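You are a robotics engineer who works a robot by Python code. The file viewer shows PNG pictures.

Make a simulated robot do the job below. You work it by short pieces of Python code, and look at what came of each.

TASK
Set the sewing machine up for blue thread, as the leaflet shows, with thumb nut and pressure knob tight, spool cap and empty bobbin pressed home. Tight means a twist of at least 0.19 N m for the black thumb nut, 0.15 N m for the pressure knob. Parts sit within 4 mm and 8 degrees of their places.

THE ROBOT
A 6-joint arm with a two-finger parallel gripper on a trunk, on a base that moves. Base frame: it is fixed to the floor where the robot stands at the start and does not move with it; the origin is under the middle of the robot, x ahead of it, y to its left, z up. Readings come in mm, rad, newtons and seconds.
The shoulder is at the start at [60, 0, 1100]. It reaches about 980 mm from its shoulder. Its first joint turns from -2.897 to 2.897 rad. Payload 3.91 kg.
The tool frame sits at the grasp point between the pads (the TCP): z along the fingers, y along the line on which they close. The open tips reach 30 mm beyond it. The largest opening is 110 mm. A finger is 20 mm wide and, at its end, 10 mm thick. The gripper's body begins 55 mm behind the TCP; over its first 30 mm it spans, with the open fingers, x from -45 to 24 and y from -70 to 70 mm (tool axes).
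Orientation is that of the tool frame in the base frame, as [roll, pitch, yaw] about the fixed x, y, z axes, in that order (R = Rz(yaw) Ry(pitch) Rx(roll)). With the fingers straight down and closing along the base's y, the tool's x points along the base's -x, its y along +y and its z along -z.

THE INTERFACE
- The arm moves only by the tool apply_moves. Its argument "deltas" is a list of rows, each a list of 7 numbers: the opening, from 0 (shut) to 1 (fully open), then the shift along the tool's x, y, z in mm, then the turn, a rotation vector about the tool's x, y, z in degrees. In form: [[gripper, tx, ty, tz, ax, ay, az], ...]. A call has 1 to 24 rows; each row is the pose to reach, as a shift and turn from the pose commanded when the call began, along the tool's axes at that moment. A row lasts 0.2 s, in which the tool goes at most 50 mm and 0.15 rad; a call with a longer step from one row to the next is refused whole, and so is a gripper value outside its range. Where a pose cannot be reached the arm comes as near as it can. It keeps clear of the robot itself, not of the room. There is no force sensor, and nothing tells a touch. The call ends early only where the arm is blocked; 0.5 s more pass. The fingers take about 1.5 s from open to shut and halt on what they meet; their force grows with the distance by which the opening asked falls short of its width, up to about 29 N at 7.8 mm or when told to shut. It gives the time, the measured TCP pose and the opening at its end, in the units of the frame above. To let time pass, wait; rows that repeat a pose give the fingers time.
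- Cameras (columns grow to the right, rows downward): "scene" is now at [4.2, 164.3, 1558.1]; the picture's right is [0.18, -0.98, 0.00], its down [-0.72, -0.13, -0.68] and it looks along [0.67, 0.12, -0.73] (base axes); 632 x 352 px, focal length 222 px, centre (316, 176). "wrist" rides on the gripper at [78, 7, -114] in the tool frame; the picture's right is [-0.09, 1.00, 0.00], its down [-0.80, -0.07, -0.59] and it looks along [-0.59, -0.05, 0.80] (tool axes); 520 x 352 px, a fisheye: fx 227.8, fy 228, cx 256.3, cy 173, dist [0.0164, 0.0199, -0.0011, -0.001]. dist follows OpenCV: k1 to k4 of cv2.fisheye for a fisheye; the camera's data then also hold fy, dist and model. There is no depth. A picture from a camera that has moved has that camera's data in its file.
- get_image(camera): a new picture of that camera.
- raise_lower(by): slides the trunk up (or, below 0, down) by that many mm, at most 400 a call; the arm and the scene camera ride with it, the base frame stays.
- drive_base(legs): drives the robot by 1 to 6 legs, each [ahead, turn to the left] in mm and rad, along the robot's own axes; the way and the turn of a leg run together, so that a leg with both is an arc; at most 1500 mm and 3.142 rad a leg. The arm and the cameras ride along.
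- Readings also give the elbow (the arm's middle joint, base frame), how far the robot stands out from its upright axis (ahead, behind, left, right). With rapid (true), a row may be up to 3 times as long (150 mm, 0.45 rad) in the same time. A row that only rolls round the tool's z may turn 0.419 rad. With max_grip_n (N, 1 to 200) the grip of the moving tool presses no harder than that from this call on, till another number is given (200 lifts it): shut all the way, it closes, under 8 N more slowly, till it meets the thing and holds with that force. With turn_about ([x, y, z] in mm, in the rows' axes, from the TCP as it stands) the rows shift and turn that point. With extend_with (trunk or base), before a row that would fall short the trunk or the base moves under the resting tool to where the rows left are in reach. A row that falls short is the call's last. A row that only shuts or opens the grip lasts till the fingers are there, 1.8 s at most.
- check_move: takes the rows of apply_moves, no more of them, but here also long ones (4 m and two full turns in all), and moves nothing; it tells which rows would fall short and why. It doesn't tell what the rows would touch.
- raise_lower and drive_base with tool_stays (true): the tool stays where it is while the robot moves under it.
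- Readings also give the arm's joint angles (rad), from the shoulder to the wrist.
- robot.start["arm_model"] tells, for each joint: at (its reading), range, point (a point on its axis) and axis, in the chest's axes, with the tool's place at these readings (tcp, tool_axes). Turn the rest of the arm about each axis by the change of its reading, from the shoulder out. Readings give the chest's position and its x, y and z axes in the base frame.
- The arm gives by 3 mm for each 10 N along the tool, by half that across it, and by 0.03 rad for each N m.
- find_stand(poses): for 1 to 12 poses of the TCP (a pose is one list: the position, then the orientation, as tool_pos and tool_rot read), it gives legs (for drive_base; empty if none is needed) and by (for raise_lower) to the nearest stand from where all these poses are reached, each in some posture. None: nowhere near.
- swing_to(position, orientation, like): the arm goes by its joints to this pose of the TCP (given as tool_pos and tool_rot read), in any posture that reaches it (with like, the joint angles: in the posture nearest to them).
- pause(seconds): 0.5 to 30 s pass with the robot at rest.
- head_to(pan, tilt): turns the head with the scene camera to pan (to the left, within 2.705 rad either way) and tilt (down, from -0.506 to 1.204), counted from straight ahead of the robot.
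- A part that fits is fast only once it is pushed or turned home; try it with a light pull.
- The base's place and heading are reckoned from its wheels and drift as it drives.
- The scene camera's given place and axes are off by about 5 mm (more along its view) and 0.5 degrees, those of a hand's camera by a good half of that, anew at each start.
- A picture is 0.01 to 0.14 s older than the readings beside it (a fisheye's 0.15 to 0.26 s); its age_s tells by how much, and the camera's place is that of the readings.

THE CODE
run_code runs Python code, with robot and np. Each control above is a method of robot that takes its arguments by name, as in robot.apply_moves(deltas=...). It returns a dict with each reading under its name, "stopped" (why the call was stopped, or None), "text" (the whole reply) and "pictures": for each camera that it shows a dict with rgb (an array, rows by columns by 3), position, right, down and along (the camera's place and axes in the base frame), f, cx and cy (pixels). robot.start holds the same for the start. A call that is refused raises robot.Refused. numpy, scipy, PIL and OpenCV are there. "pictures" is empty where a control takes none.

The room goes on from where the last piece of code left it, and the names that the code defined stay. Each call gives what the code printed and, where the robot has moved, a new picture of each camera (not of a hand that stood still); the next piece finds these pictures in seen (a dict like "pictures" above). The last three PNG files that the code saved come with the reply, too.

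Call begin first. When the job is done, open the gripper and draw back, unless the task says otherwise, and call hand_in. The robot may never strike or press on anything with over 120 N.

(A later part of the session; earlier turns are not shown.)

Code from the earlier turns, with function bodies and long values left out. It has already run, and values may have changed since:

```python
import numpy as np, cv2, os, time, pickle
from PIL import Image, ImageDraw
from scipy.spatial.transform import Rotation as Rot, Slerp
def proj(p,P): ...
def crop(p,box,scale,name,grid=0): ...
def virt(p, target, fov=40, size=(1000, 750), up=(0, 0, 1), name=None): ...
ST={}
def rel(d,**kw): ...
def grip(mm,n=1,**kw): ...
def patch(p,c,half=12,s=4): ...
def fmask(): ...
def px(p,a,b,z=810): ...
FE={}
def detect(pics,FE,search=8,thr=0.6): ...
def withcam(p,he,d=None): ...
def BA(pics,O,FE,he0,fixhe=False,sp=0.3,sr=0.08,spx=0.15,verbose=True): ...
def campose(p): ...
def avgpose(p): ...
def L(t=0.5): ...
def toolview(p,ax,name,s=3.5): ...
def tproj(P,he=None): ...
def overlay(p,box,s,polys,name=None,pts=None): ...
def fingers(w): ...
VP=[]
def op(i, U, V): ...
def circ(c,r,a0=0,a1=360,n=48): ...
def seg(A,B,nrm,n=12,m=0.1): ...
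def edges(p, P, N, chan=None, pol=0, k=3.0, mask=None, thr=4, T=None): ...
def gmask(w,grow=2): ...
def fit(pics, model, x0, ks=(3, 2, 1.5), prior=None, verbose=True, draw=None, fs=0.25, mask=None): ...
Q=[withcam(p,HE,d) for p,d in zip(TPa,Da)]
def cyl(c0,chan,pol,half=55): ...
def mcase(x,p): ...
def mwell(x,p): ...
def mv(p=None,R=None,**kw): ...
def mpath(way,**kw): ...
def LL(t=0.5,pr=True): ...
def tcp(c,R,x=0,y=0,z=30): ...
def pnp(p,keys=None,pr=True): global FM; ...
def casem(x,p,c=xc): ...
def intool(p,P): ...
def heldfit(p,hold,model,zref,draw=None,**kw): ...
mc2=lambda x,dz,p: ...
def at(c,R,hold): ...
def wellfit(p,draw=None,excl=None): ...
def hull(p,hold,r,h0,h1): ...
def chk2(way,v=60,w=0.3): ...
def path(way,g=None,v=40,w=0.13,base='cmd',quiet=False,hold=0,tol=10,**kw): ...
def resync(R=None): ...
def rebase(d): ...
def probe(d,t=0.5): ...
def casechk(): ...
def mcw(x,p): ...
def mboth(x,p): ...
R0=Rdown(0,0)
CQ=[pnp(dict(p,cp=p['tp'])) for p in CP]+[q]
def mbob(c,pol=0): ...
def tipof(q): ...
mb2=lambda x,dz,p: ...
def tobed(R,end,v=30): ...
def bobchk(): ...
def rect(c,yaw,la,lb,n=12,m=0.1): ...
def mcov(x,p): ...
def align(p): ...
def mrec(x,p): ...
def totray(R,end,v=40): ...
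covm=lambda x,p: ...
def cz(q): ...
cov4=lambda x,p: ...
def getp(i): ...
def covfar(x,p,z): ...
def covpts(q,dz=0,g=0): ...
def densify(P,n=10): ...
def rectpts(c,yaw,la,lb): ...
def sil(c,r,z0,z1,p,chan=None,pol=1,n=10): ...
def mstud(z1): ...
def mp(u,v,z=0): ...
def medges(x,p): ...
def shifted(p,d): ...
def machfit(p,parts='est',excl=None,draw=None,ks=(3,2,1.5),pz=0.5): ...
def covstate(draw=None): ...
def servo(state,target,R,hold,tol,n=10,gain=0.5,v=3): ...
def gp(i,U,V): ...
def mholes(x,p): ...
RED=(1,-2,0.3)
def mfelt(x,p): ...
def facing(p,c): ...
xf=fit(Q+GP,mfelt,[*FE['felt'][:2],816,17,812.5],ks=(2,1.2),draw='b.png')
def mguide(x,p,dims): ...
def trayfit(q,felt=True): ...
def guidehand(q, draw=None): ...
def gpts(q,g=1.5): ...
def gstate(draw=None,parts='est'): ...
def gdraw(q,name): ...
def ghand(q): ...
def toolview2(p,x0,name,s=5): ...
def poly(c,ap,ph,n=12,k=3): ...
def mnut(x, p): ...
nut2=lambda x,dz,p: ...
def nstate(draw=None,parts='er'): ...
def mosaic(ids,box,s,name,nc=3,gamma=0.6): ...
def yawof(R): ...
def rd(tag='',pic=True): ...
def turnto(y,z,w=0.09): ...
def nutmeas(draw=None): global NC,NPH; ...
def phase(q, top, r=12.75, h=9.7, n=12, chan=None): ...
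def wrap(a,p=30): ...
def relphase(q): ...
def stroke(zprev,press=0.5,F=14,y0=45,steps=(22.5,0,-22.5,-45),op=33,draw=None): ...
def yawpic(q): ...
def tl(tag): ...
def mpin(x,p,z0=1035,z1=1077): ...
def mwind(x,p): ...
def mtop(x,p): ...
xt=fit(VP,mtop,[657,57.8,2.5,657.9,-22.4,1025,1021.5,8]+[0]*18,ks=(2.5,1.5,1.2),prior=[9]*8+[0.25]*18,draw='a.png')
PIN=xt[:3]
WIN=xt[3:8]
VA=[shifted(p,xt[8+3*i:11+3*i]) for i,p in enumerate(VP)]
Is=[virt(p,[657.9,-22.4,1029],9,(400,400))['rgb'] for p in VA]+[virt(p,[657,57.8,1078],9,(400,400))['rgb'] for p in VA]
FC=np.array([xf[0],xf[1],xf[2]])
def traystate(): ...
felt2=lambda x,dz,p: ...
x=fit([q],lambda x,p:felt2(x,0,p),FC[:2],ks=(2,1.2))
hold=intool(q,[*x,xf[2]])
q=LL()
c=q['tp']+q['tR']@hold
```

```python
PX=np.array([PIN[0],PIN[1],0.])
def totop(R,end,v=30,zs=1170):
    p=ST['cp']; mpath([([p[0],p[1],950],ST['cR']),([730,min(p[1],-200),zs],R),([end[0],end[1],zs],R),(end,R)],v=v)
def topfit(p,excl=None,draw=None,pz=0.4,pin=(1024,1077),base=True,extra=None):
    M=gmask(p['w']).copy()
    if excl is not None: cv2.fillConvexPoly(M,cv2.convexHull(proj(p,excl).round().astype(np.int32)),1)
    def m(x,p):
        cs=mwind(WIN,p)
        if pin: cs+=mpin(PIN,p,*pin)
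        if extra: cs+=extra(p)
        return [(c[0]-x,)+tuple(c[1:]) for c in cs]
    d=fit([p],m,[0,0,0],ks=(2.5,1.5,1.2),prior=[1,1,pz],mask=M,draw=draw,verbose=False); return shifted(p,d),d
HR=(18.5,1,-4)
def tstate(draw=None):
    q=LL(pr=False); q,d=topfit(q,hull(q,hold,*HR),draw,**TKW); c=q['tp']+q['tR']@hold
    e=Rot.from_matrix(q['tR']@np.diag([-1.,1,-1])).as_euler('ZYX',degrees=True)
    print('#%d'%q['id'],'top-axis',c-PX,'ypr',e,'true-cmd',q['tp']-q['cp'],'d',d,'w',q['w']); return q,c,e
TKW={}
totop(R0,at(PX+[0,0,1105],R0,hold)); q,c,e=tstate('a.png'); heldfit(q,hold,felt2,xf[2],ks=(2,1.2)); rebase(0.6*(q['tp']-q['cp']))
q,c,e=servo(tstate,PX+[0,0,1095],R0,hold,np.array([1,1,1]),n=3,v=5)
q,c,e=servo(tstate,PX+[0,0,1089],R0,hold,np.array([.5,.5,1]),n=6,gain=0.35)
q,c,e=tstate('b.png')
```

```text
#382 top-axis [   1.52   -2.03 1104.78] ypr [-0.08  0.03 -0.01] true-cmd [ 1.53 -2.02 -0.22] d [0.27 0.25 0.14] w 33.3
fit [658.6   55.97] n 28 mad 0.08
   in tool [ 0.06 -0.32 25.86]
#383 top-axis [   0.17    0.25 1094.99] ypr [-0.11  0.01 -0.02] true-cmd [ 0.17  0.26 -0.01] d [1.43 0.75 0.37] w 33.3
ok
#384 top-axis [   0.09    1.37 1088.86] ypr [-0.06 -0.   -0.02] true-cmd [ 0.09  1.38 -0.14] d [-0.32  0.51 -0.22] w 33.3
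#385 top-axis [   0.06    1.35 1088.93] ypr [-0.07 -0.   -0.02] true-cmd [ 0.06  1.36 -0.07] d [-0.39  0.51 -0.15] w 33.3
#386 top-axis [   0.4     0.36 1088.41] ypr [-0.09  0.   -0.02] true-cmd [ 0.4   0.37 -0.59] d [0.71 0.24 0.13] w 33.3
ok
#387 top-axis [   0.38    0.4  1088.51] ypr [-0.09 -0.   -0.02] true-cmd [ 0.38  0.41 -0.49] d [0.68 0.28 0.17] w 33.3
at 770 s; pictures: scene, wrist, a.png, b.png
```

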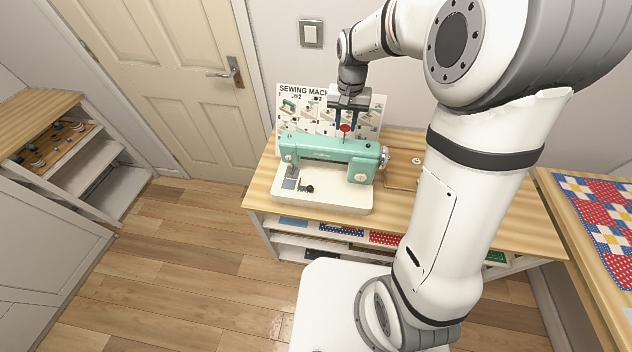

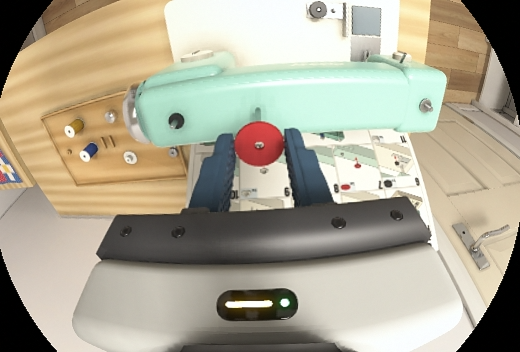

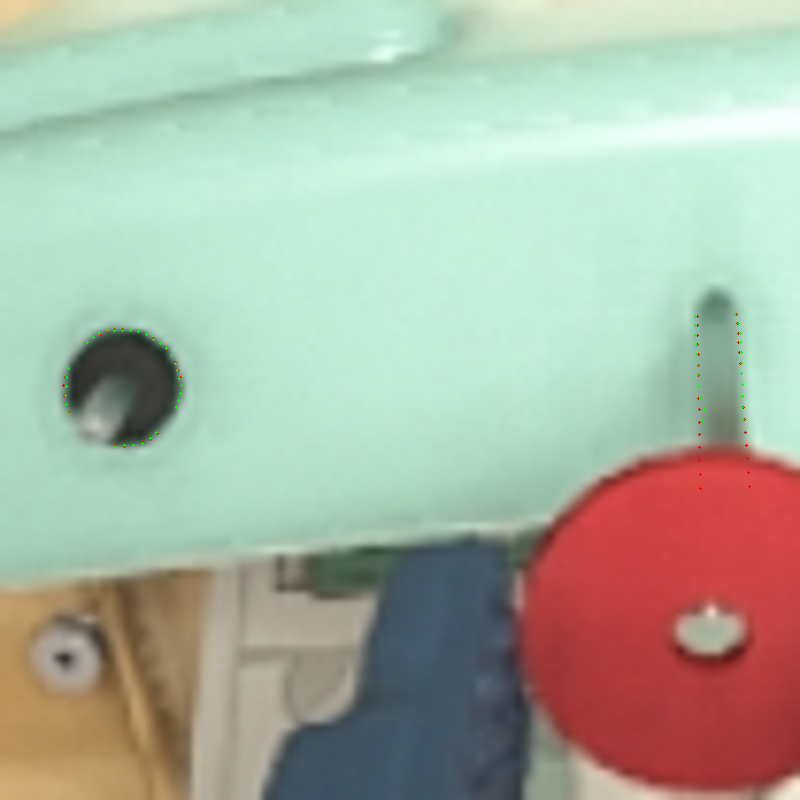

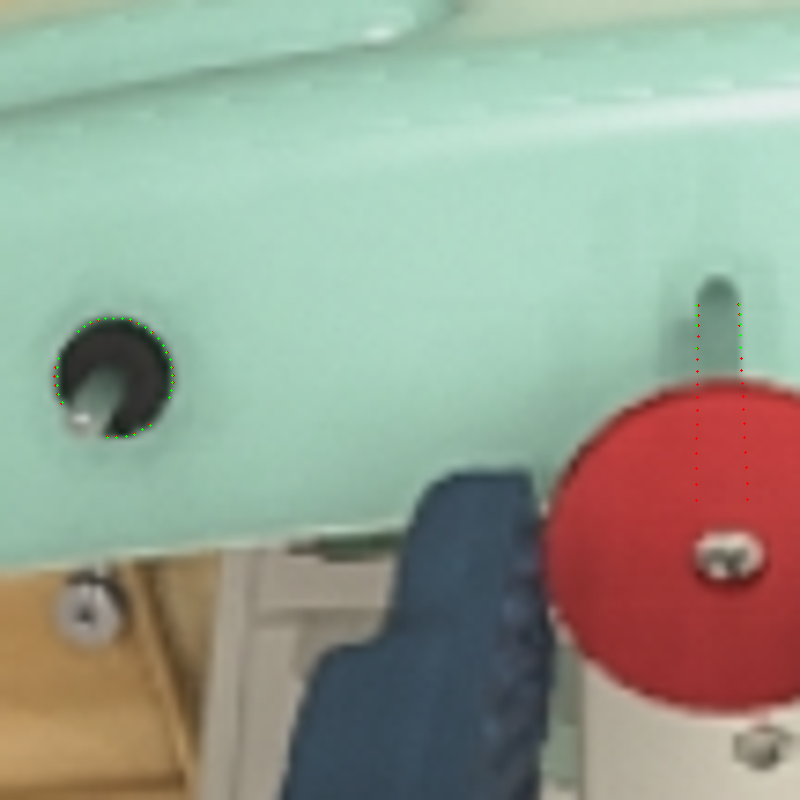

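```python
ids=[]
for z in (1086,1084,1082,1080,1077):
    mv(at(PX+[0,0,z],R0,hold),R0,v=1); q,c,e=tstate(); ids.append(q['id']); h=heldfit(q,hold,felt2,xf[2],ks=(2,1.2),verbose=False)
    if (q['tp']-q['cp'])[2]>1.8 or np.linalg.norm(h-hold)>1: break
mosaic(ids,(228,110,292,174),7,'a.png',3,1)
```

```text
#388 top-axis [  -1.19    0.53 1085.68] ypr [-0.08  0.02  0.  ] true-cmd [-1.17  0.53 -0.32] d [0.01 0.02 0.08] w 33.3
   in tool [ 0.02 -0.3  25.86]
#389 top-axis [   0.05    0.99 1084.21] ypr [-0.1  -0.01 -0.05] true-cmd [0.05 1.01 0.21] d [ 0.06 -0.52  0.37] w 33.3
   in tool [ 0.02 -0.3  25.86]
#390 top-axis [  -0.59    0.67 1082.83] ypr [-0.09 -0.03 -0.06] true-cmd [-0.6   0.7   0.83] d [-0.01 -0.24 -0.69] w 33.3
   in tool [ 0.03 -0.31 25.86]
#391 top-axis [  -0.65    0.57 1081.81] ypr [-0.04 -0.03 -0.03] true-cmd [-0.67  0.58  1.81] d [-0.32 -0.36 -0.07] w 33.3
   in tool [ 0.04 -0.3  25.86]
at 775 s; pictures: scene, wrist, a.png
```

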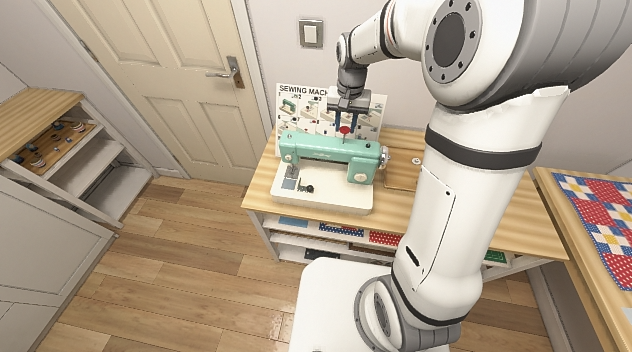

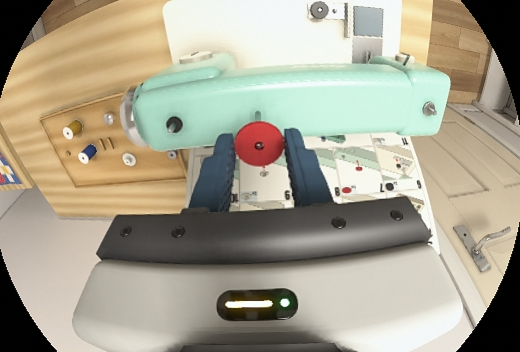

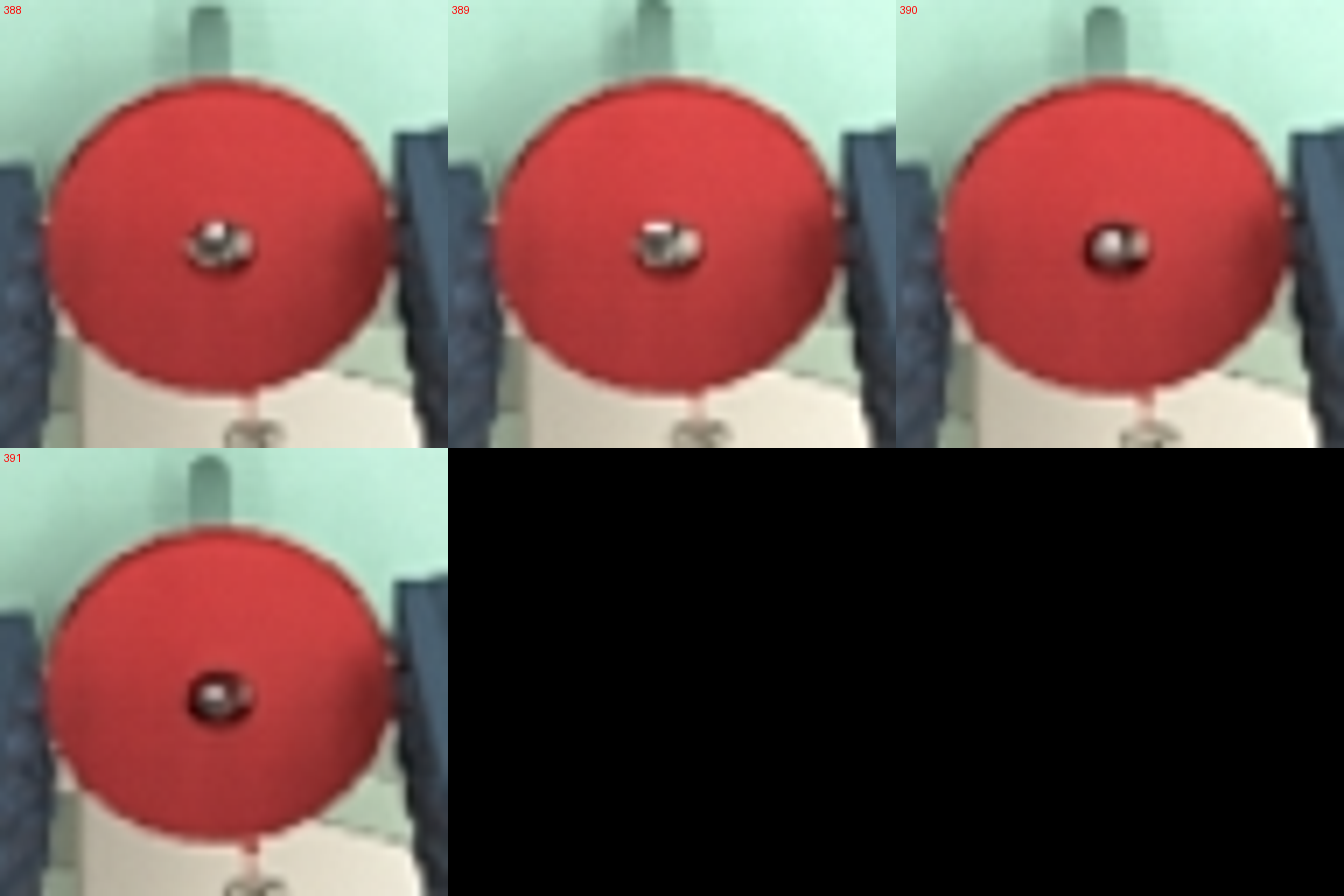

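```python
rebase([-0.5,0.8,0.3])
ids=[]
for z in (1080,1078,1075,1070):
    mv(at(PX+[0,0,z],R0,hold),R0,v=1); q,c,e=tstate(); ids.append(q['id']); h=heldfit(q,hold,felt2,xf[2],ks=(2,1.2),verbose=False)
    if (q['tp']-q['cp'])[2]>2.2 or np.linalg.norm(h-hold)>1: break
mosaic(ids,(228,110,292,174),6,'a.png',4,1)
```

```text
#392 top-axis [  -0.21   -0.36 1080.66] ypr [-0.09 -0.01  0.01] true-cmd [-0.22 -0.37  0.66] d [ 0.26  0.16 -0.77] w 33.3
   in tool [ 0.04 -0.29 25.86]
#393 top-axis [  -0.04   -0.61 1079.16] ypr [-0.06  0.02  0.01] true-cmd [-0.03 -0.61  1.16] d [ 0.02 -0.33 -0.14] w 33.3
   in tool [ 0.03 -0.29 25.86]
#394 top-axis [  -0.47    0.42 1075.34] ypr [-0.05 -0.06  0.02] true-cmd [-0.5   0.41  0.34] d [0.29 0.07 0.12] w 33.3
   in tool [ 0.04 -0.3  25.86]
#395 top-axis [  -1.06    0.53 1070.68] ypr [-0.07  0.02 -0.06] true-cmd [-1.05  0.56  0.68] d [-0.5  -0.33 -0.03] w 33.3
   in tool [ 0.02 -0.3  25.86]
at 780 s; pictures: scene, wrist, a.png
```

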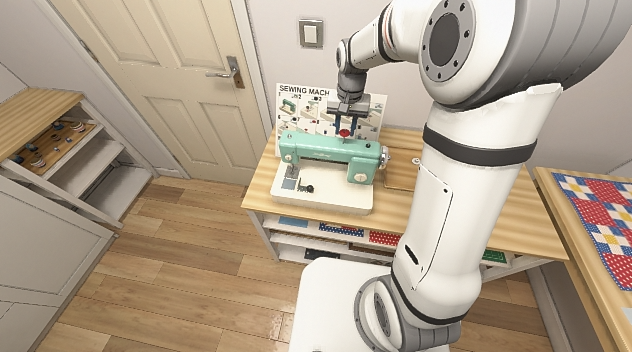

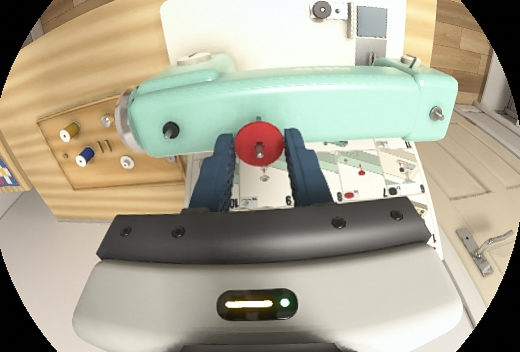

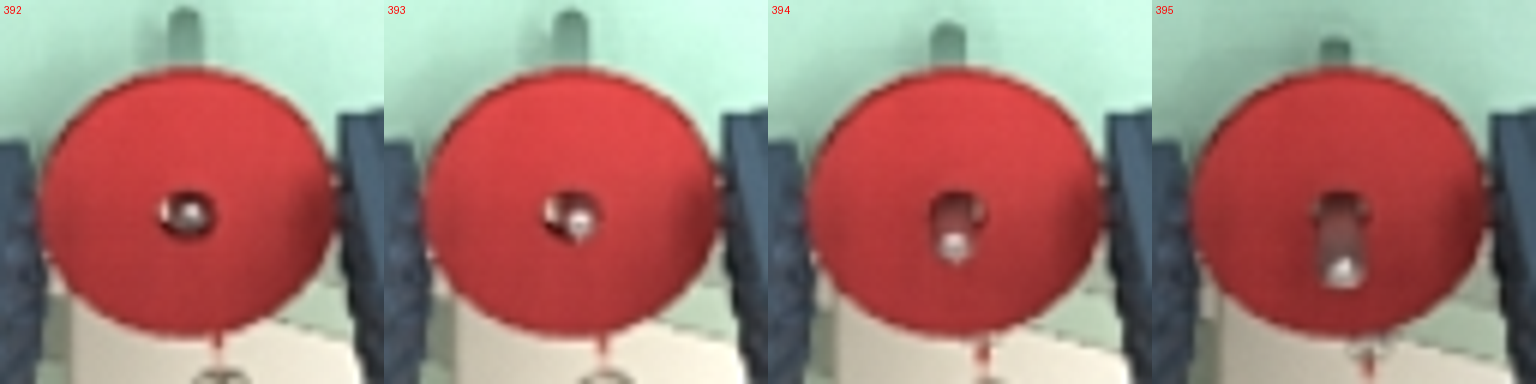

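```python
ids=[]; rebase([-0.4,0.2,0.5])
for z in (1062,1054,1046,1038,1031,1026.8):
    mv(at(PX+[0,0,z],R0,hold),R0,v=2); TKW={'pin':(z+8,1077)}; HR=(18.5,1,-4)
    q=LL(pr=False); q,d=topfit(q,None,None,**TKW); c=q['tp']+q['tR']@hold; print(c-PX,q['tp']-q['cp'],d,q['w'])
    ids.append(q['id']); h=heldfit(q,hold,felt2,xf[2],ks=(2,1.2),verbose=False)
    if (q['tp']-q['cp'])[2]>2.5 or np.linalg.norm(h-hold)>1.5: break
    rebase(0.4*(q['tp']-q['cp']))
mosaic(ids,(218,110,302,210),5,'a.png',3,1)
```

```text
[  -0.09    0.64 1062.35] [-0.09  0.64  0.35] [-0.33  0.11 -0.11] 33.3
   in tool [ 0.03 -0.3  25.86]
[  -0.02   -1.08 1053.57] [-0.02 -1.07 -0.43] [ 0.87 -0.34 -0.69] 33.3
   in tool [ 0.05 -0.3  25.86]
[  -0.43   -0.44 1045.02] [-0.41 -0.41 -0.98] [ 0.72  0.78 -0.78] 33.3
   in tool [ 0.06 -0.31 25.86]
[   0.56   -0.53 1038.36] [ 0.56 -0.53  0.36] [-0.13  0.74  0.23] 33.3
   in tool [ 0.05 -0.29 25.86]
[   0.84    0.15 1030.57] [ 0.83  0.16 -0.43] [-0.44 -0.31 -0.65] 33.3
   in tool [ 0.04 -0.3  25.86]
[  -0.4     0.06 1026.67] [-0.4   0.05 -0.13] [0.45 0.51 0.36] 33.3
   in tool [ 0.03 -0.28 25.86]
at 790 s; pictures: scene, wrist, a.png
```

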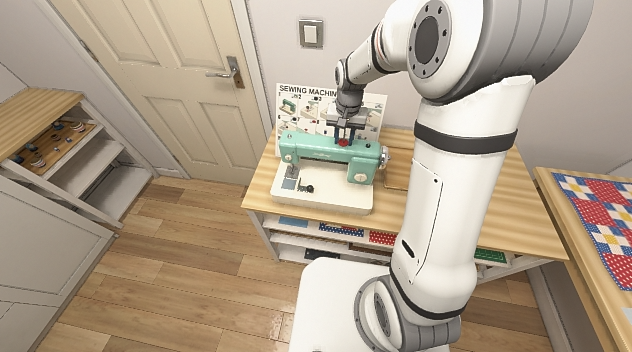

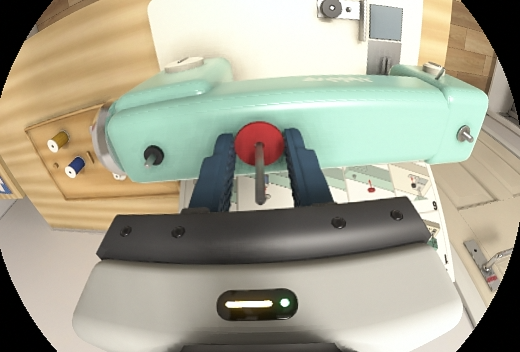

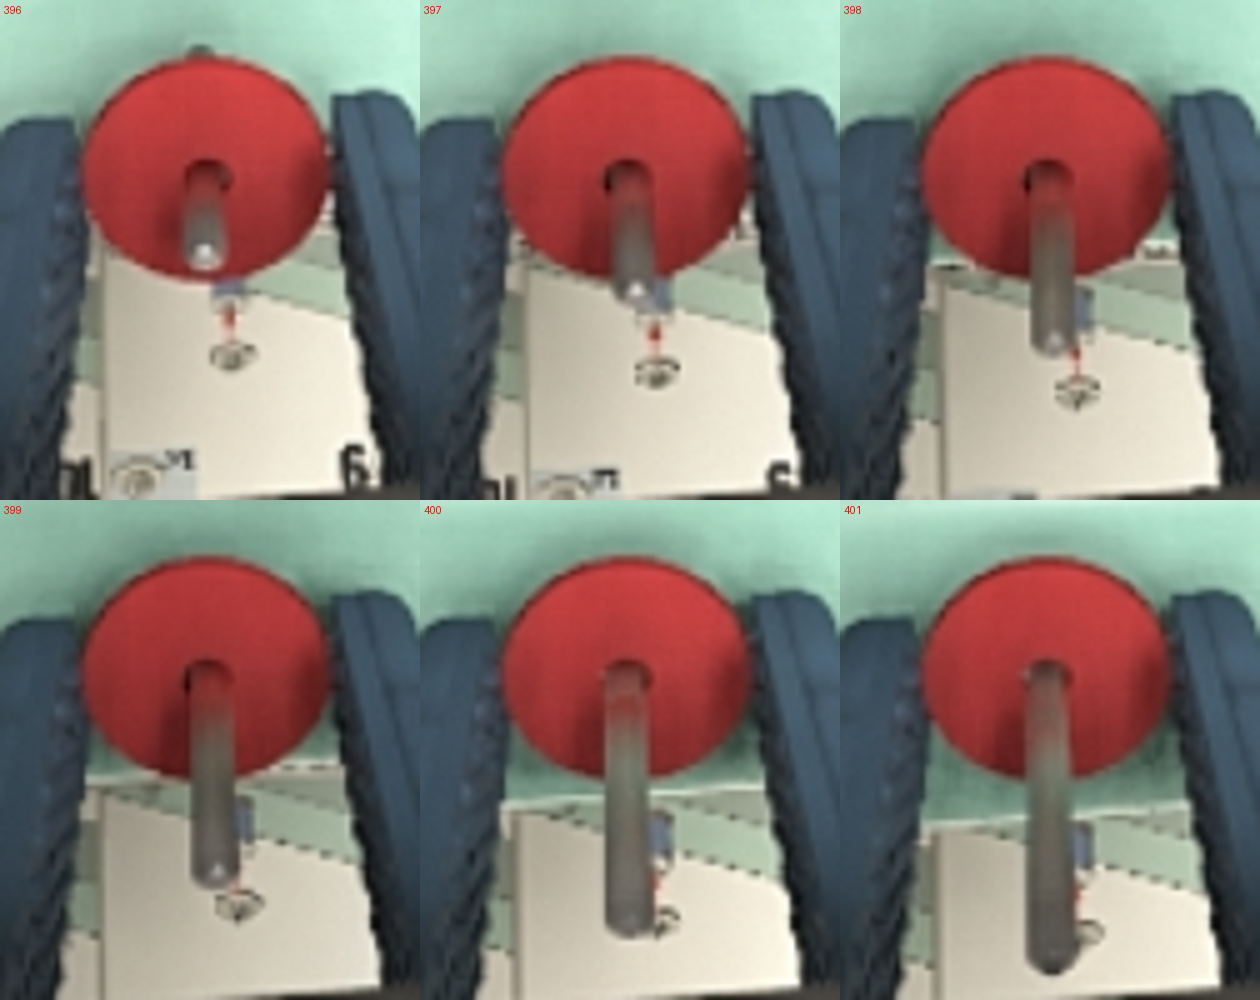

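```python
grip(44,n=2); rel([0,0,40],v=8,quiet=True); rel([0,0,35],v=15,quiet=True); q=LL(); q,d=topfit(q,None,None,pin=(1030,1077))
FT=fit([q],lambda x,p:mfelt([x[0],x[1],1024.2,xf[3],1021.7],p),PIN[:2],ks=(2,1.2),draw='c.png')
BS=FE['bs']
def mspool(x,p):
    # a,b,ztop,rflange,rthread,zbot
    f=facing(p,BS)
    return [(*circ(x[:3],x[3],f+95,f+265,24),(0,0,1),-1),(*circ([x[0],x[1],x[5]],x[3],f-60,f+60,14),(-0.6,0,1),-1)]+sil(x,x[4],815,835,p,(1,0,-1),1,8)
sel=[Q[i] for i in (0,1,3,4,6,7,8,9,11)]+[pnp(dict(getp(i),cp=np.zeros(3)),['bs','ys','cap','eb'],pr=False) for i in (379,374)]
xsp=fit(sel,mspool,[*BS,15.5,14.5,806],ks=(2,1.2),draw='a.png')
CAP=FE['cap']
def mcap(x,p):
    f=facing(p,CAP)
    return [(*circ([x[0],x[1],x[3]],x[4],f+100,f+260,20),(0,0,1),-1),(*circ([x[0],x[1],x[5]],x[4],f-70,f+70,14),(0,0,1),-1),(*circ(x[:3],x[6],n=14),None,1),(*circ(x[:3],x[7],f-60,f+60,10),None,-1)]
xcp=fit(Q[:11]+CQ[3:],mcap,[*CAP,809,18,806,2.6,7.5],ks=(2,1.2),draw='b.png')
```

```text
grip 44 -> 44.5 None
#402 cmd [ 656.97   58.34 1127.61] tip [ 657.15   58.94 1097.87] meas-cmd [0.14 0.59 0.26] [ 0.02 -0.05 -0.14] w 44.5 q [0.0, 1.068, 0.356]
fit [656.53  58.01] n 39 mad 0.111
fit [ 773.27 -358.57  849.1    15.08   14.32  806.9 ] n 593 mad 0.125
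fit [ 815.81 -259.93  818.75  807.95   18.    807.8     2.71    8.02] n 741 mad 0.11
at 794 s; pictures: scene, wrist, c.png, a.png, b.png
```

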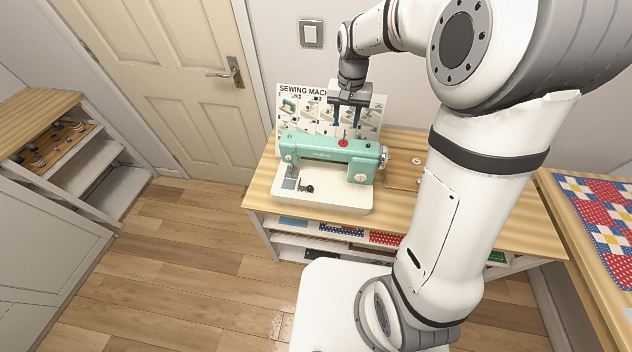

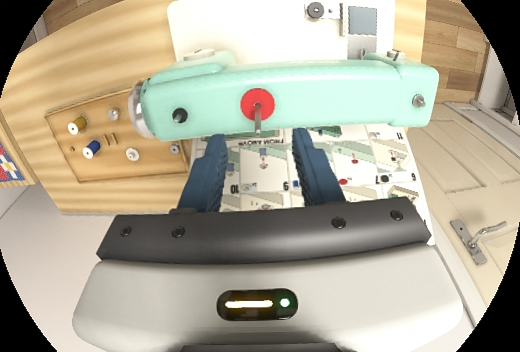

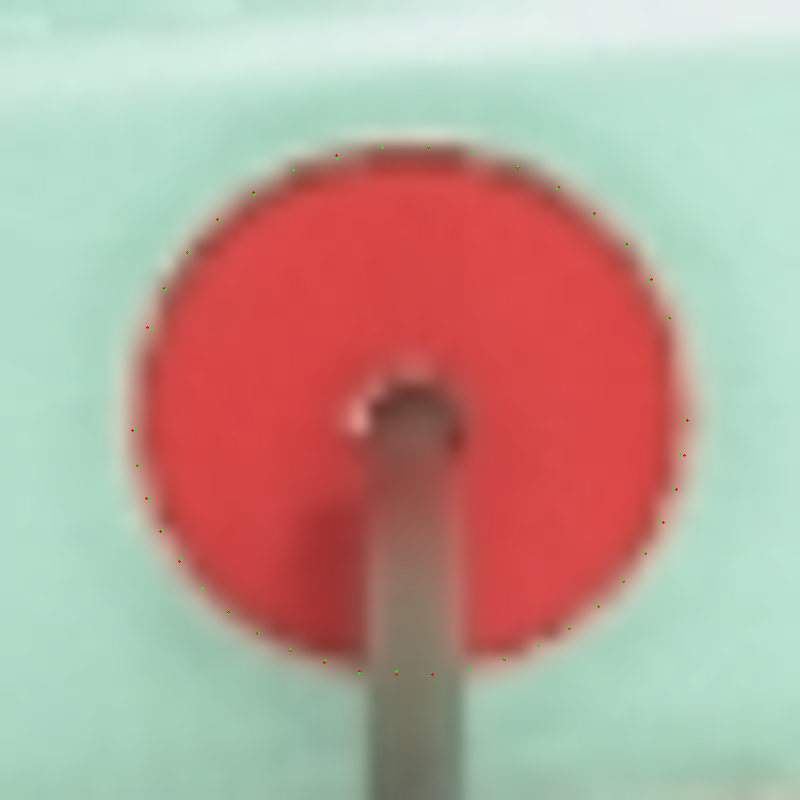

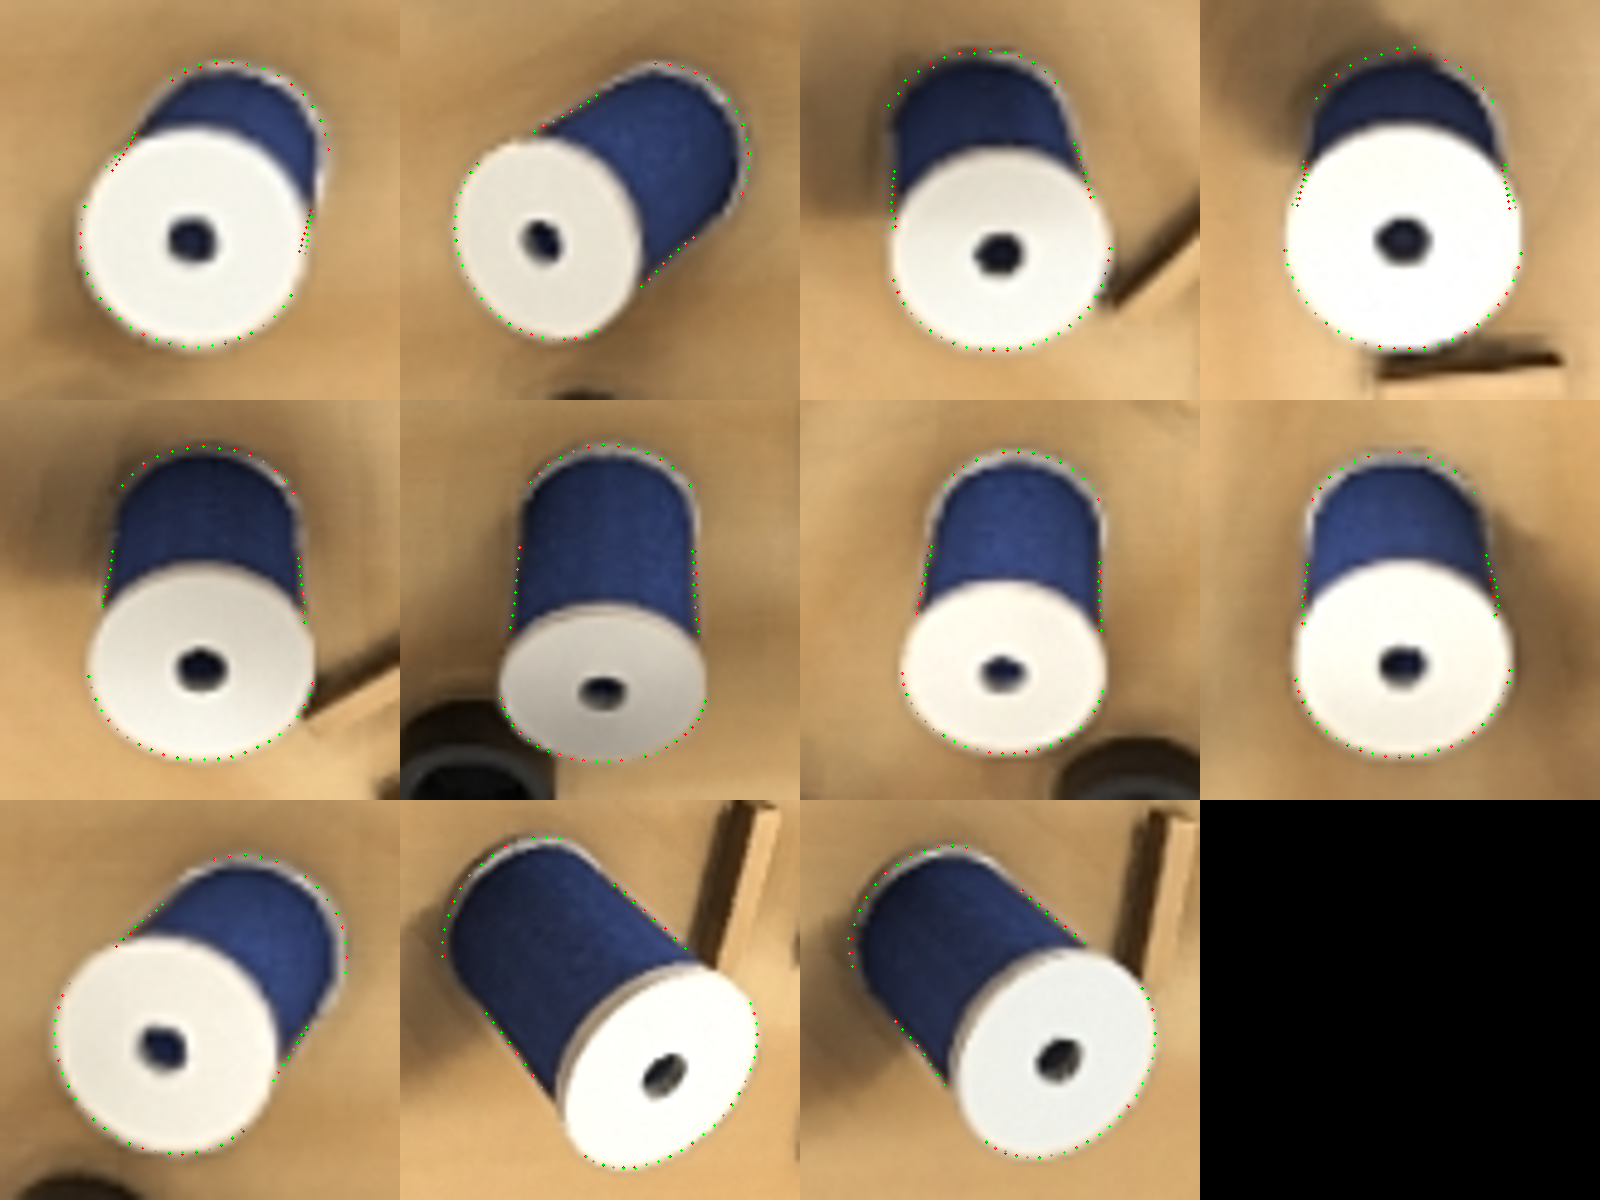

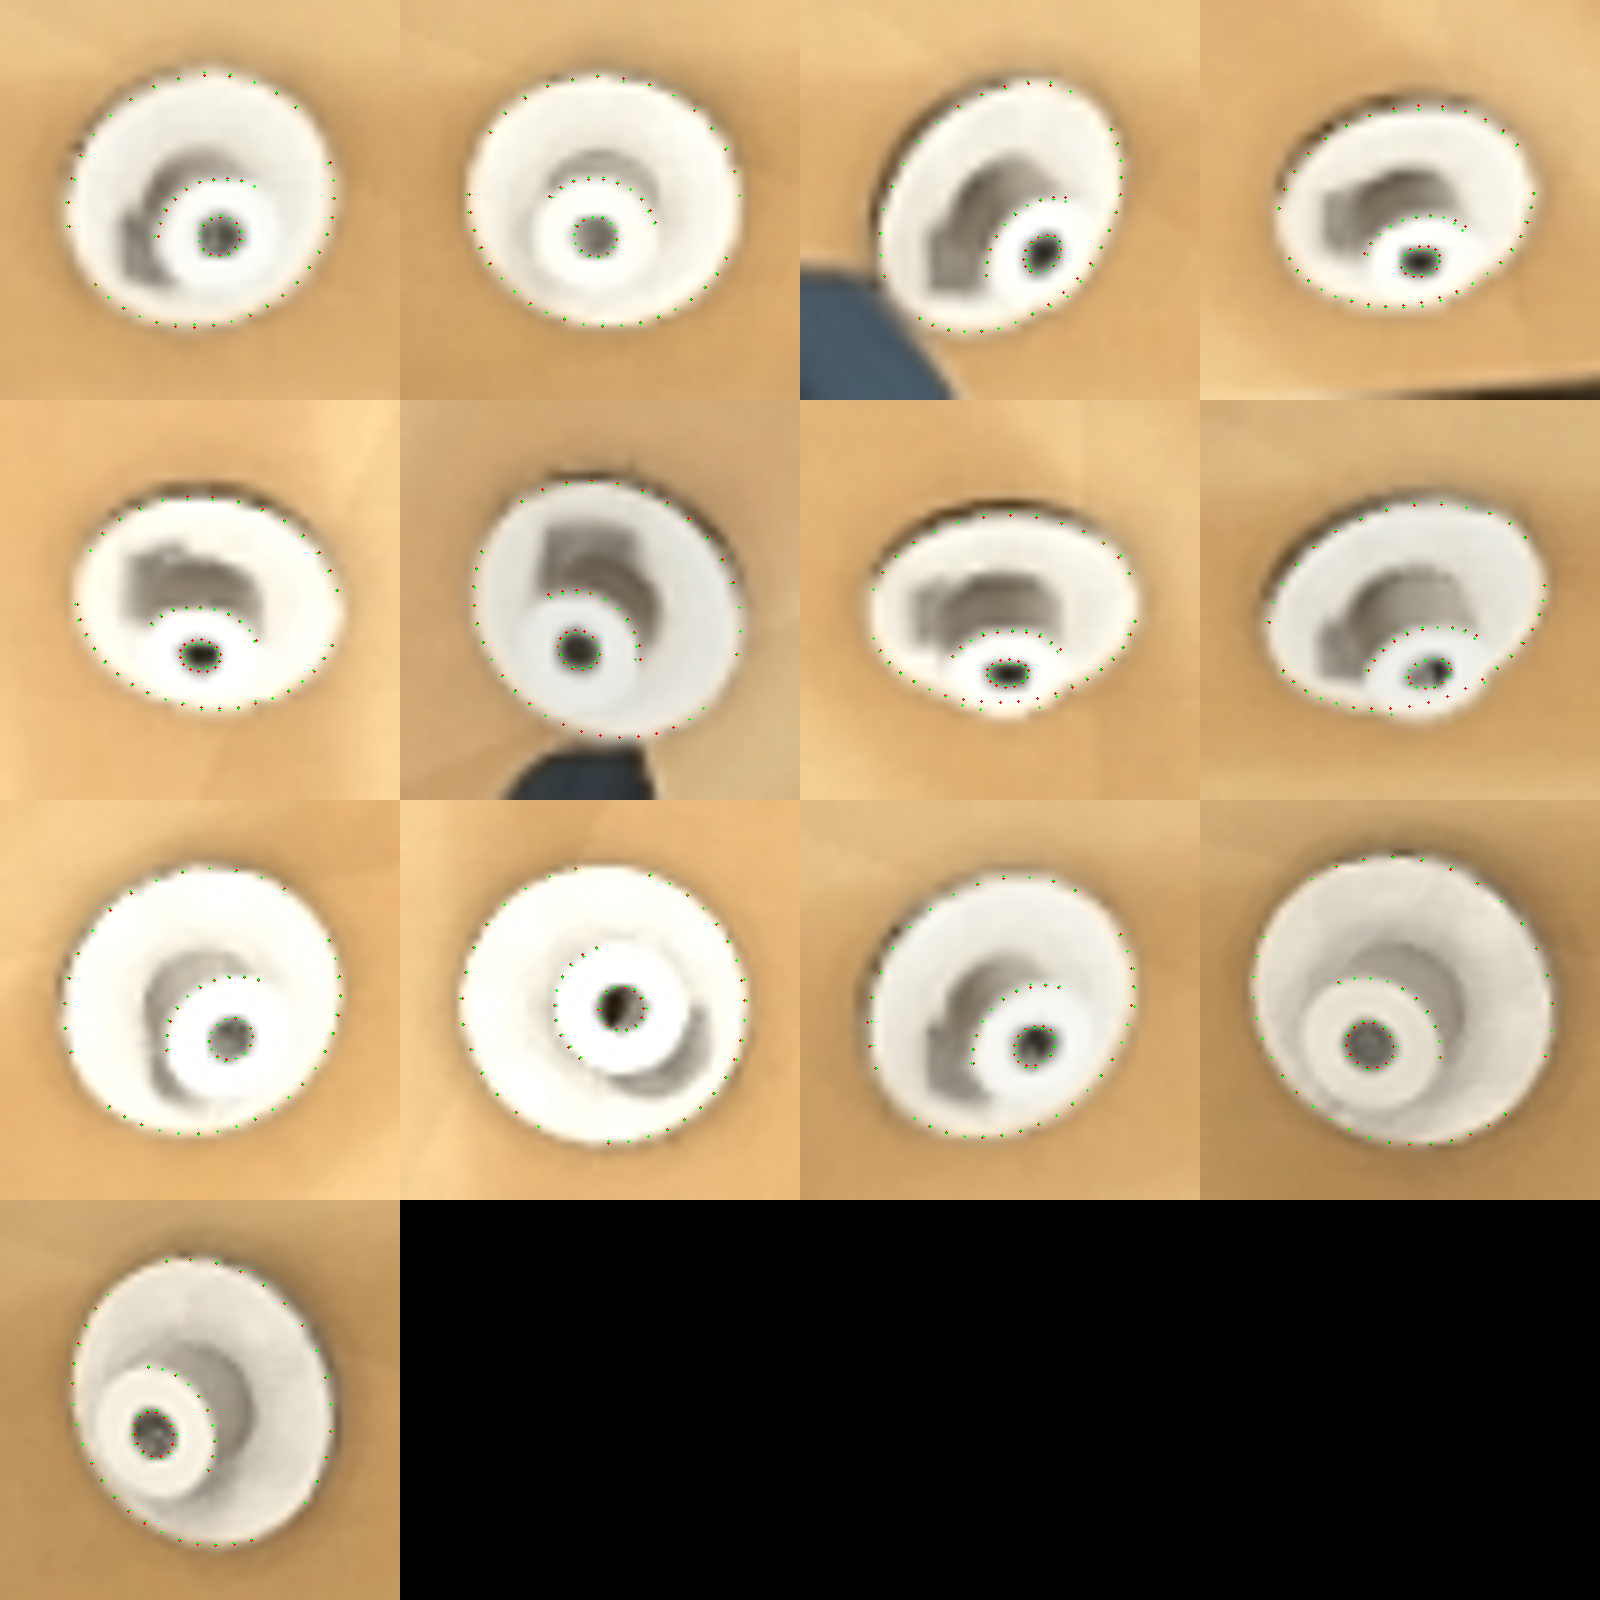

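```python
BS=np.array([xsp[0],xsp[1],849.1])
totray(R0,tcp(BS+[0,0,25],R0)); grip(42)
TRAYK=['bs','ys','cap','eb']; hold=np.array([0,0,30.])
q,c=traystate(); rebase(0.6*(q['tp']-q['cp']))
q,c=servo(traystate,BS+[0,0,6],R0,hold,np.array([1,1,1.5]),n=3,v=8)
q,c=servo(traystate,BS+[0,0,-30],R0,hold,np.array([1,1,1.5]),n=2,v=6)
q,c=servo(traystate,BS+[0,0,-42],R0,hold,np.array([.7,.5,.7]),n=8,v=3)
grip(0,max_grip_n=15); q=pnp(LL(),['ys','cap','eb'])
def spool2(x,dz,p):
    # bottom a,b ; top a,b
    f=facing(p,x)
    return [(*circ([x[2],x[3],849.1+dz],3.35,n=20),None,1),(*circ([x[2],x[3],849.1+dz],15.08,f-50,f+50,14),None,-1),(*circ([x[0],x[1],807+dz],14.3,f-60,f+60,20),(1,0.5,-0.3),1)]
x=fit([q],lambda x,p:spool2(x,0,p),[*BS[:2],*BS[:2]],ks=(2,1.2),draw='a.png'); hb=intool(q,[x[0],x[1],805.2]); ht=intool(q,[x[2],x[3],849.1]); print(hb,ht)
rel([0,0,15],v=4,quiet=True); q=LL()
def spoolhand(q,draw=None):
    b=q['tp']+q['tR']@hb; t=q['tp']+q['tR']@ht; dz=t[2]-849.1
    x=fit([q],lambda x,p:spool2(x,dz,p),[*b[:2],*t[:2]],ks=(2,1.2),draw=draw,verbose=False); B=intool(q,[x[0],x[1],b[2]]); T=intool(q,[x[2],x[3],t[2]]); print('   hand bottom',B,'top',T); return B,T
spoolhand(q,'b.png')
```

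```text
grip 42 -> 43.9 None
#403 pt [ 770.09 -361.38  875.8 ] true-cmd [-3.17 -2.81  1.7 ] rot [-0.02  0.01 -0.08]
#404 pt [ 774.45 -358.48  855.8 ] true-cmd [1.2  0.13 0.7 ] rot [-0.07  0.04 -0.08]
#405 pt [ 773.5  -357.68  855.36] true-cmd [0.28 0.93 0.26] rot [-0.06  0.09 -0.11]
ok
#406 pt [ 775.2  -357.74  817.09] true-cmd [ 1.97  0.86 -2.01] rot [-0.06  0.07 -0.07]
#407 pt [ 773.37 -358.1   817.87] true-cmd [ 0.13  0.48 -1.23] rot [-0.02  0.06 -0.06]
ok
#408 pt [ 773.39 -357.48  806.58] true-cmd [ 0.17  1.12 -0.52] rot [-0.06  0.09 -0.1 ]
#409 pt [ 773.38 -357.47  806.54] true-cmd [ 0.15  1.14 -0.56] rot [-0.06  0.09 -0.09]
#410 pt [ 773.79 -358.5   806.19] true-cmd [ 0.54  0.09 -0.91] rot [-0.05  0.04 -0.08]
#411 pt [ 772.96 -358.73  806.99] true-cmd [-0.29 -0.12 -0.11] rot [-0.08  0.04 -0.1 ]
ok
grip 0 -> 29.3 None
#412 cmd [ 773.27 -358.57  837.1 ] tip [ 773.   -357.86  806.97] meas-cmd [-0.22  0.73 -0.13] [-0.04  0.08 -0.12] w 29.2 q [-0.002, 0.707, -0.417]
   pnp ['ys', 'eb'] [ 0.59 -0.93 -0.08 -0.01  0.01  0.03] res 0.2 tip [ 773.59 -358.8   806.89] true-cmd [ 0.36 -0.2  -0.21]
fit [ 774.54 -358.99  773.78 -358.92] n 38 mad 0.123
[-0.96 -0.19 31.69] [ -0.13  -0.16 -12.21]
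#413 cmd [ 773.27 -358.57  852.1 ] tip [ 772.67 -359.19  823.23] meas-cmd [-0.56 -0.6   1.13] [-0.02  0.08 -0.13] w 29.2 q [-0.002, 0.731, -0.419]
   hand bottom [-0.89 -0.12 31.69] top [ -0.14  -0.18 -12.21]
at 813 s; pictures: scene, wrist, a.png, b.png
```

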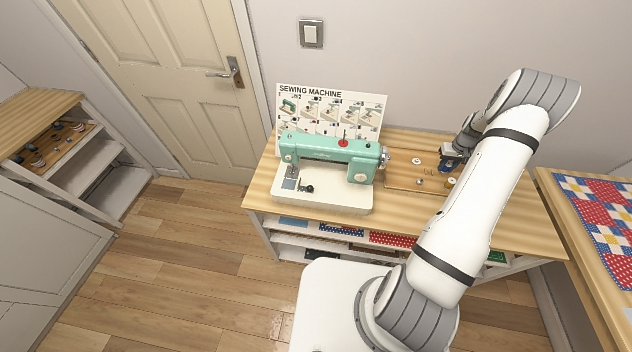

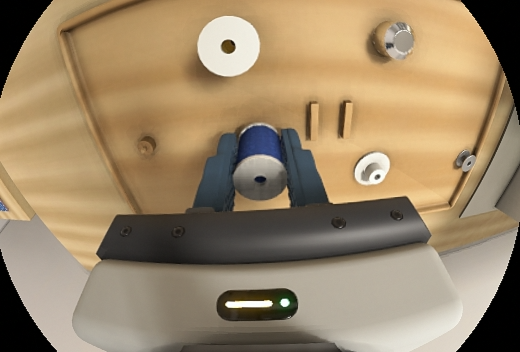

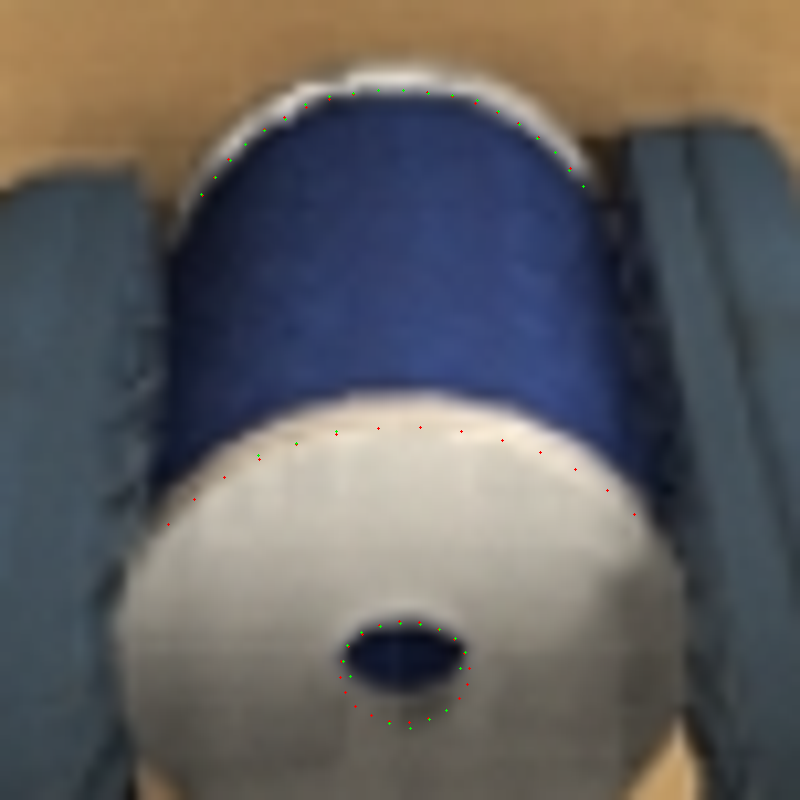

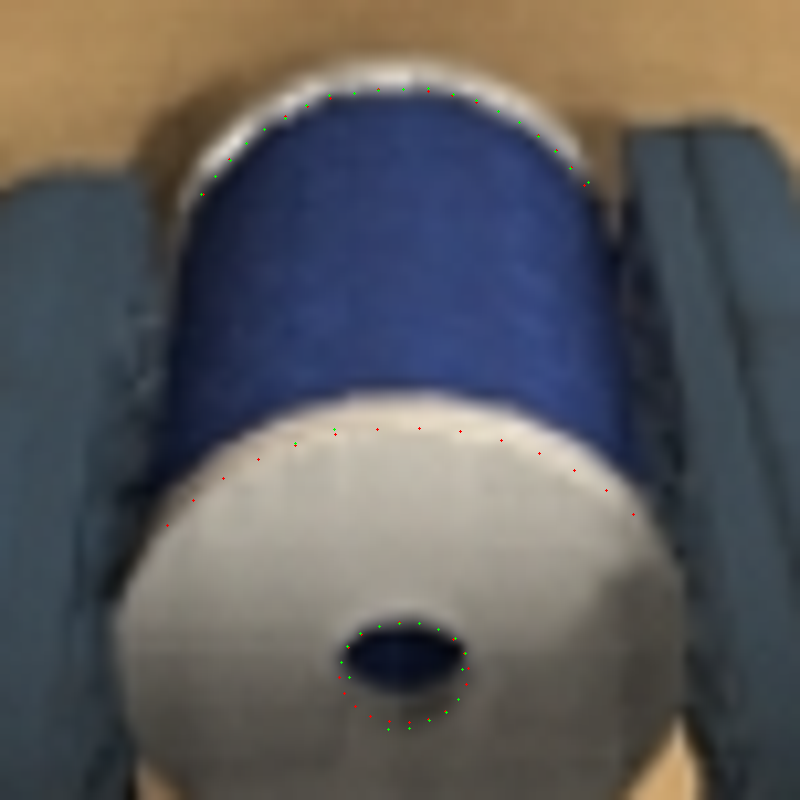

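```python
hold=np.array([-0.25,-0.17,31.7]); HR=(16.5,-1,46)
feltm=lambda p: mfelt([FT[0],FT[1],1024.2,xf[3],1021.7],p)[1:]+[(*circ([FT[0],FT[1],1024.2],xf[3],facing(p,FT)+s*85,facing(p,FT)+s*120,6),RED,-1) for s in(1,-1)]
TKW={'pin':None,'extra':feltm}
totop(R0,at(PX+[0,0,1105],R0,hold)); q,c,e=tstate('a.png'); spoolhand(q); rebase(0.6*(q['tp']-q['cp']))
q,c,e=servo(tstate,PX+[0,0,1092],R0,hold,np.array([1,1,1]),n=3,v=5)
q,c,e=servo(tstate,PX+[0,0,1084.5],R0,hold,np.array([.5,.5,1]),n=6,gain=0.35)
q,c,e=tstate('b.png')
```

```text
#414 top-axis [   0.64    0.45 1107.2 ] ypr [-0.14  0.12 -0.07] true-cmd [0.71 0.49 2.2 ] d [ 1.29  0.01 -0.38] w 29.2
   hand bottom [-0.93 -0.2  31.69] top [ -0.24  -0.27 -12.21]
#415 top-axis [  -1.57    0.02 1091.19] ypr [-0.13  0.09 -0.02] true-cmd [-1.52  0.03 -0.81] d [-0.21  0.55 -0.13] w 29.2
#416 top-axis [  -0.24   -0.75 1092.33] ypr [-0.06  0.11 -0.02] true-cmd [-0.18 -0.74  0.33] d [-0.47 -0.35  0.25] w 29.2
ok
#417 top-axis [  -0.23   -0.67 1084.28] ypr [-0.06  0.08 -0.02] true-cmd [-0.19 -0.66 -0.22] d [-0.07 -1.06  0.75] w 29.2
#418 top-axis [  -0.36   -0.29 1084.88] ypr [-0.08  0.12 -0.02] true-cmd [-0.3  -0.28  0.38] d [0.05 0.44 0.16] w 29.2
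ok
#419 top-axis [  -0.25   -0.27 1084.76] ypr [-0.08  0.11 -0.01] true-cmd [-0.19 -0.26  0.26] d [0.15 0.45 0.03] w 29.2
at 825 s; pictures: scene, wrist, a.png, b.png
```

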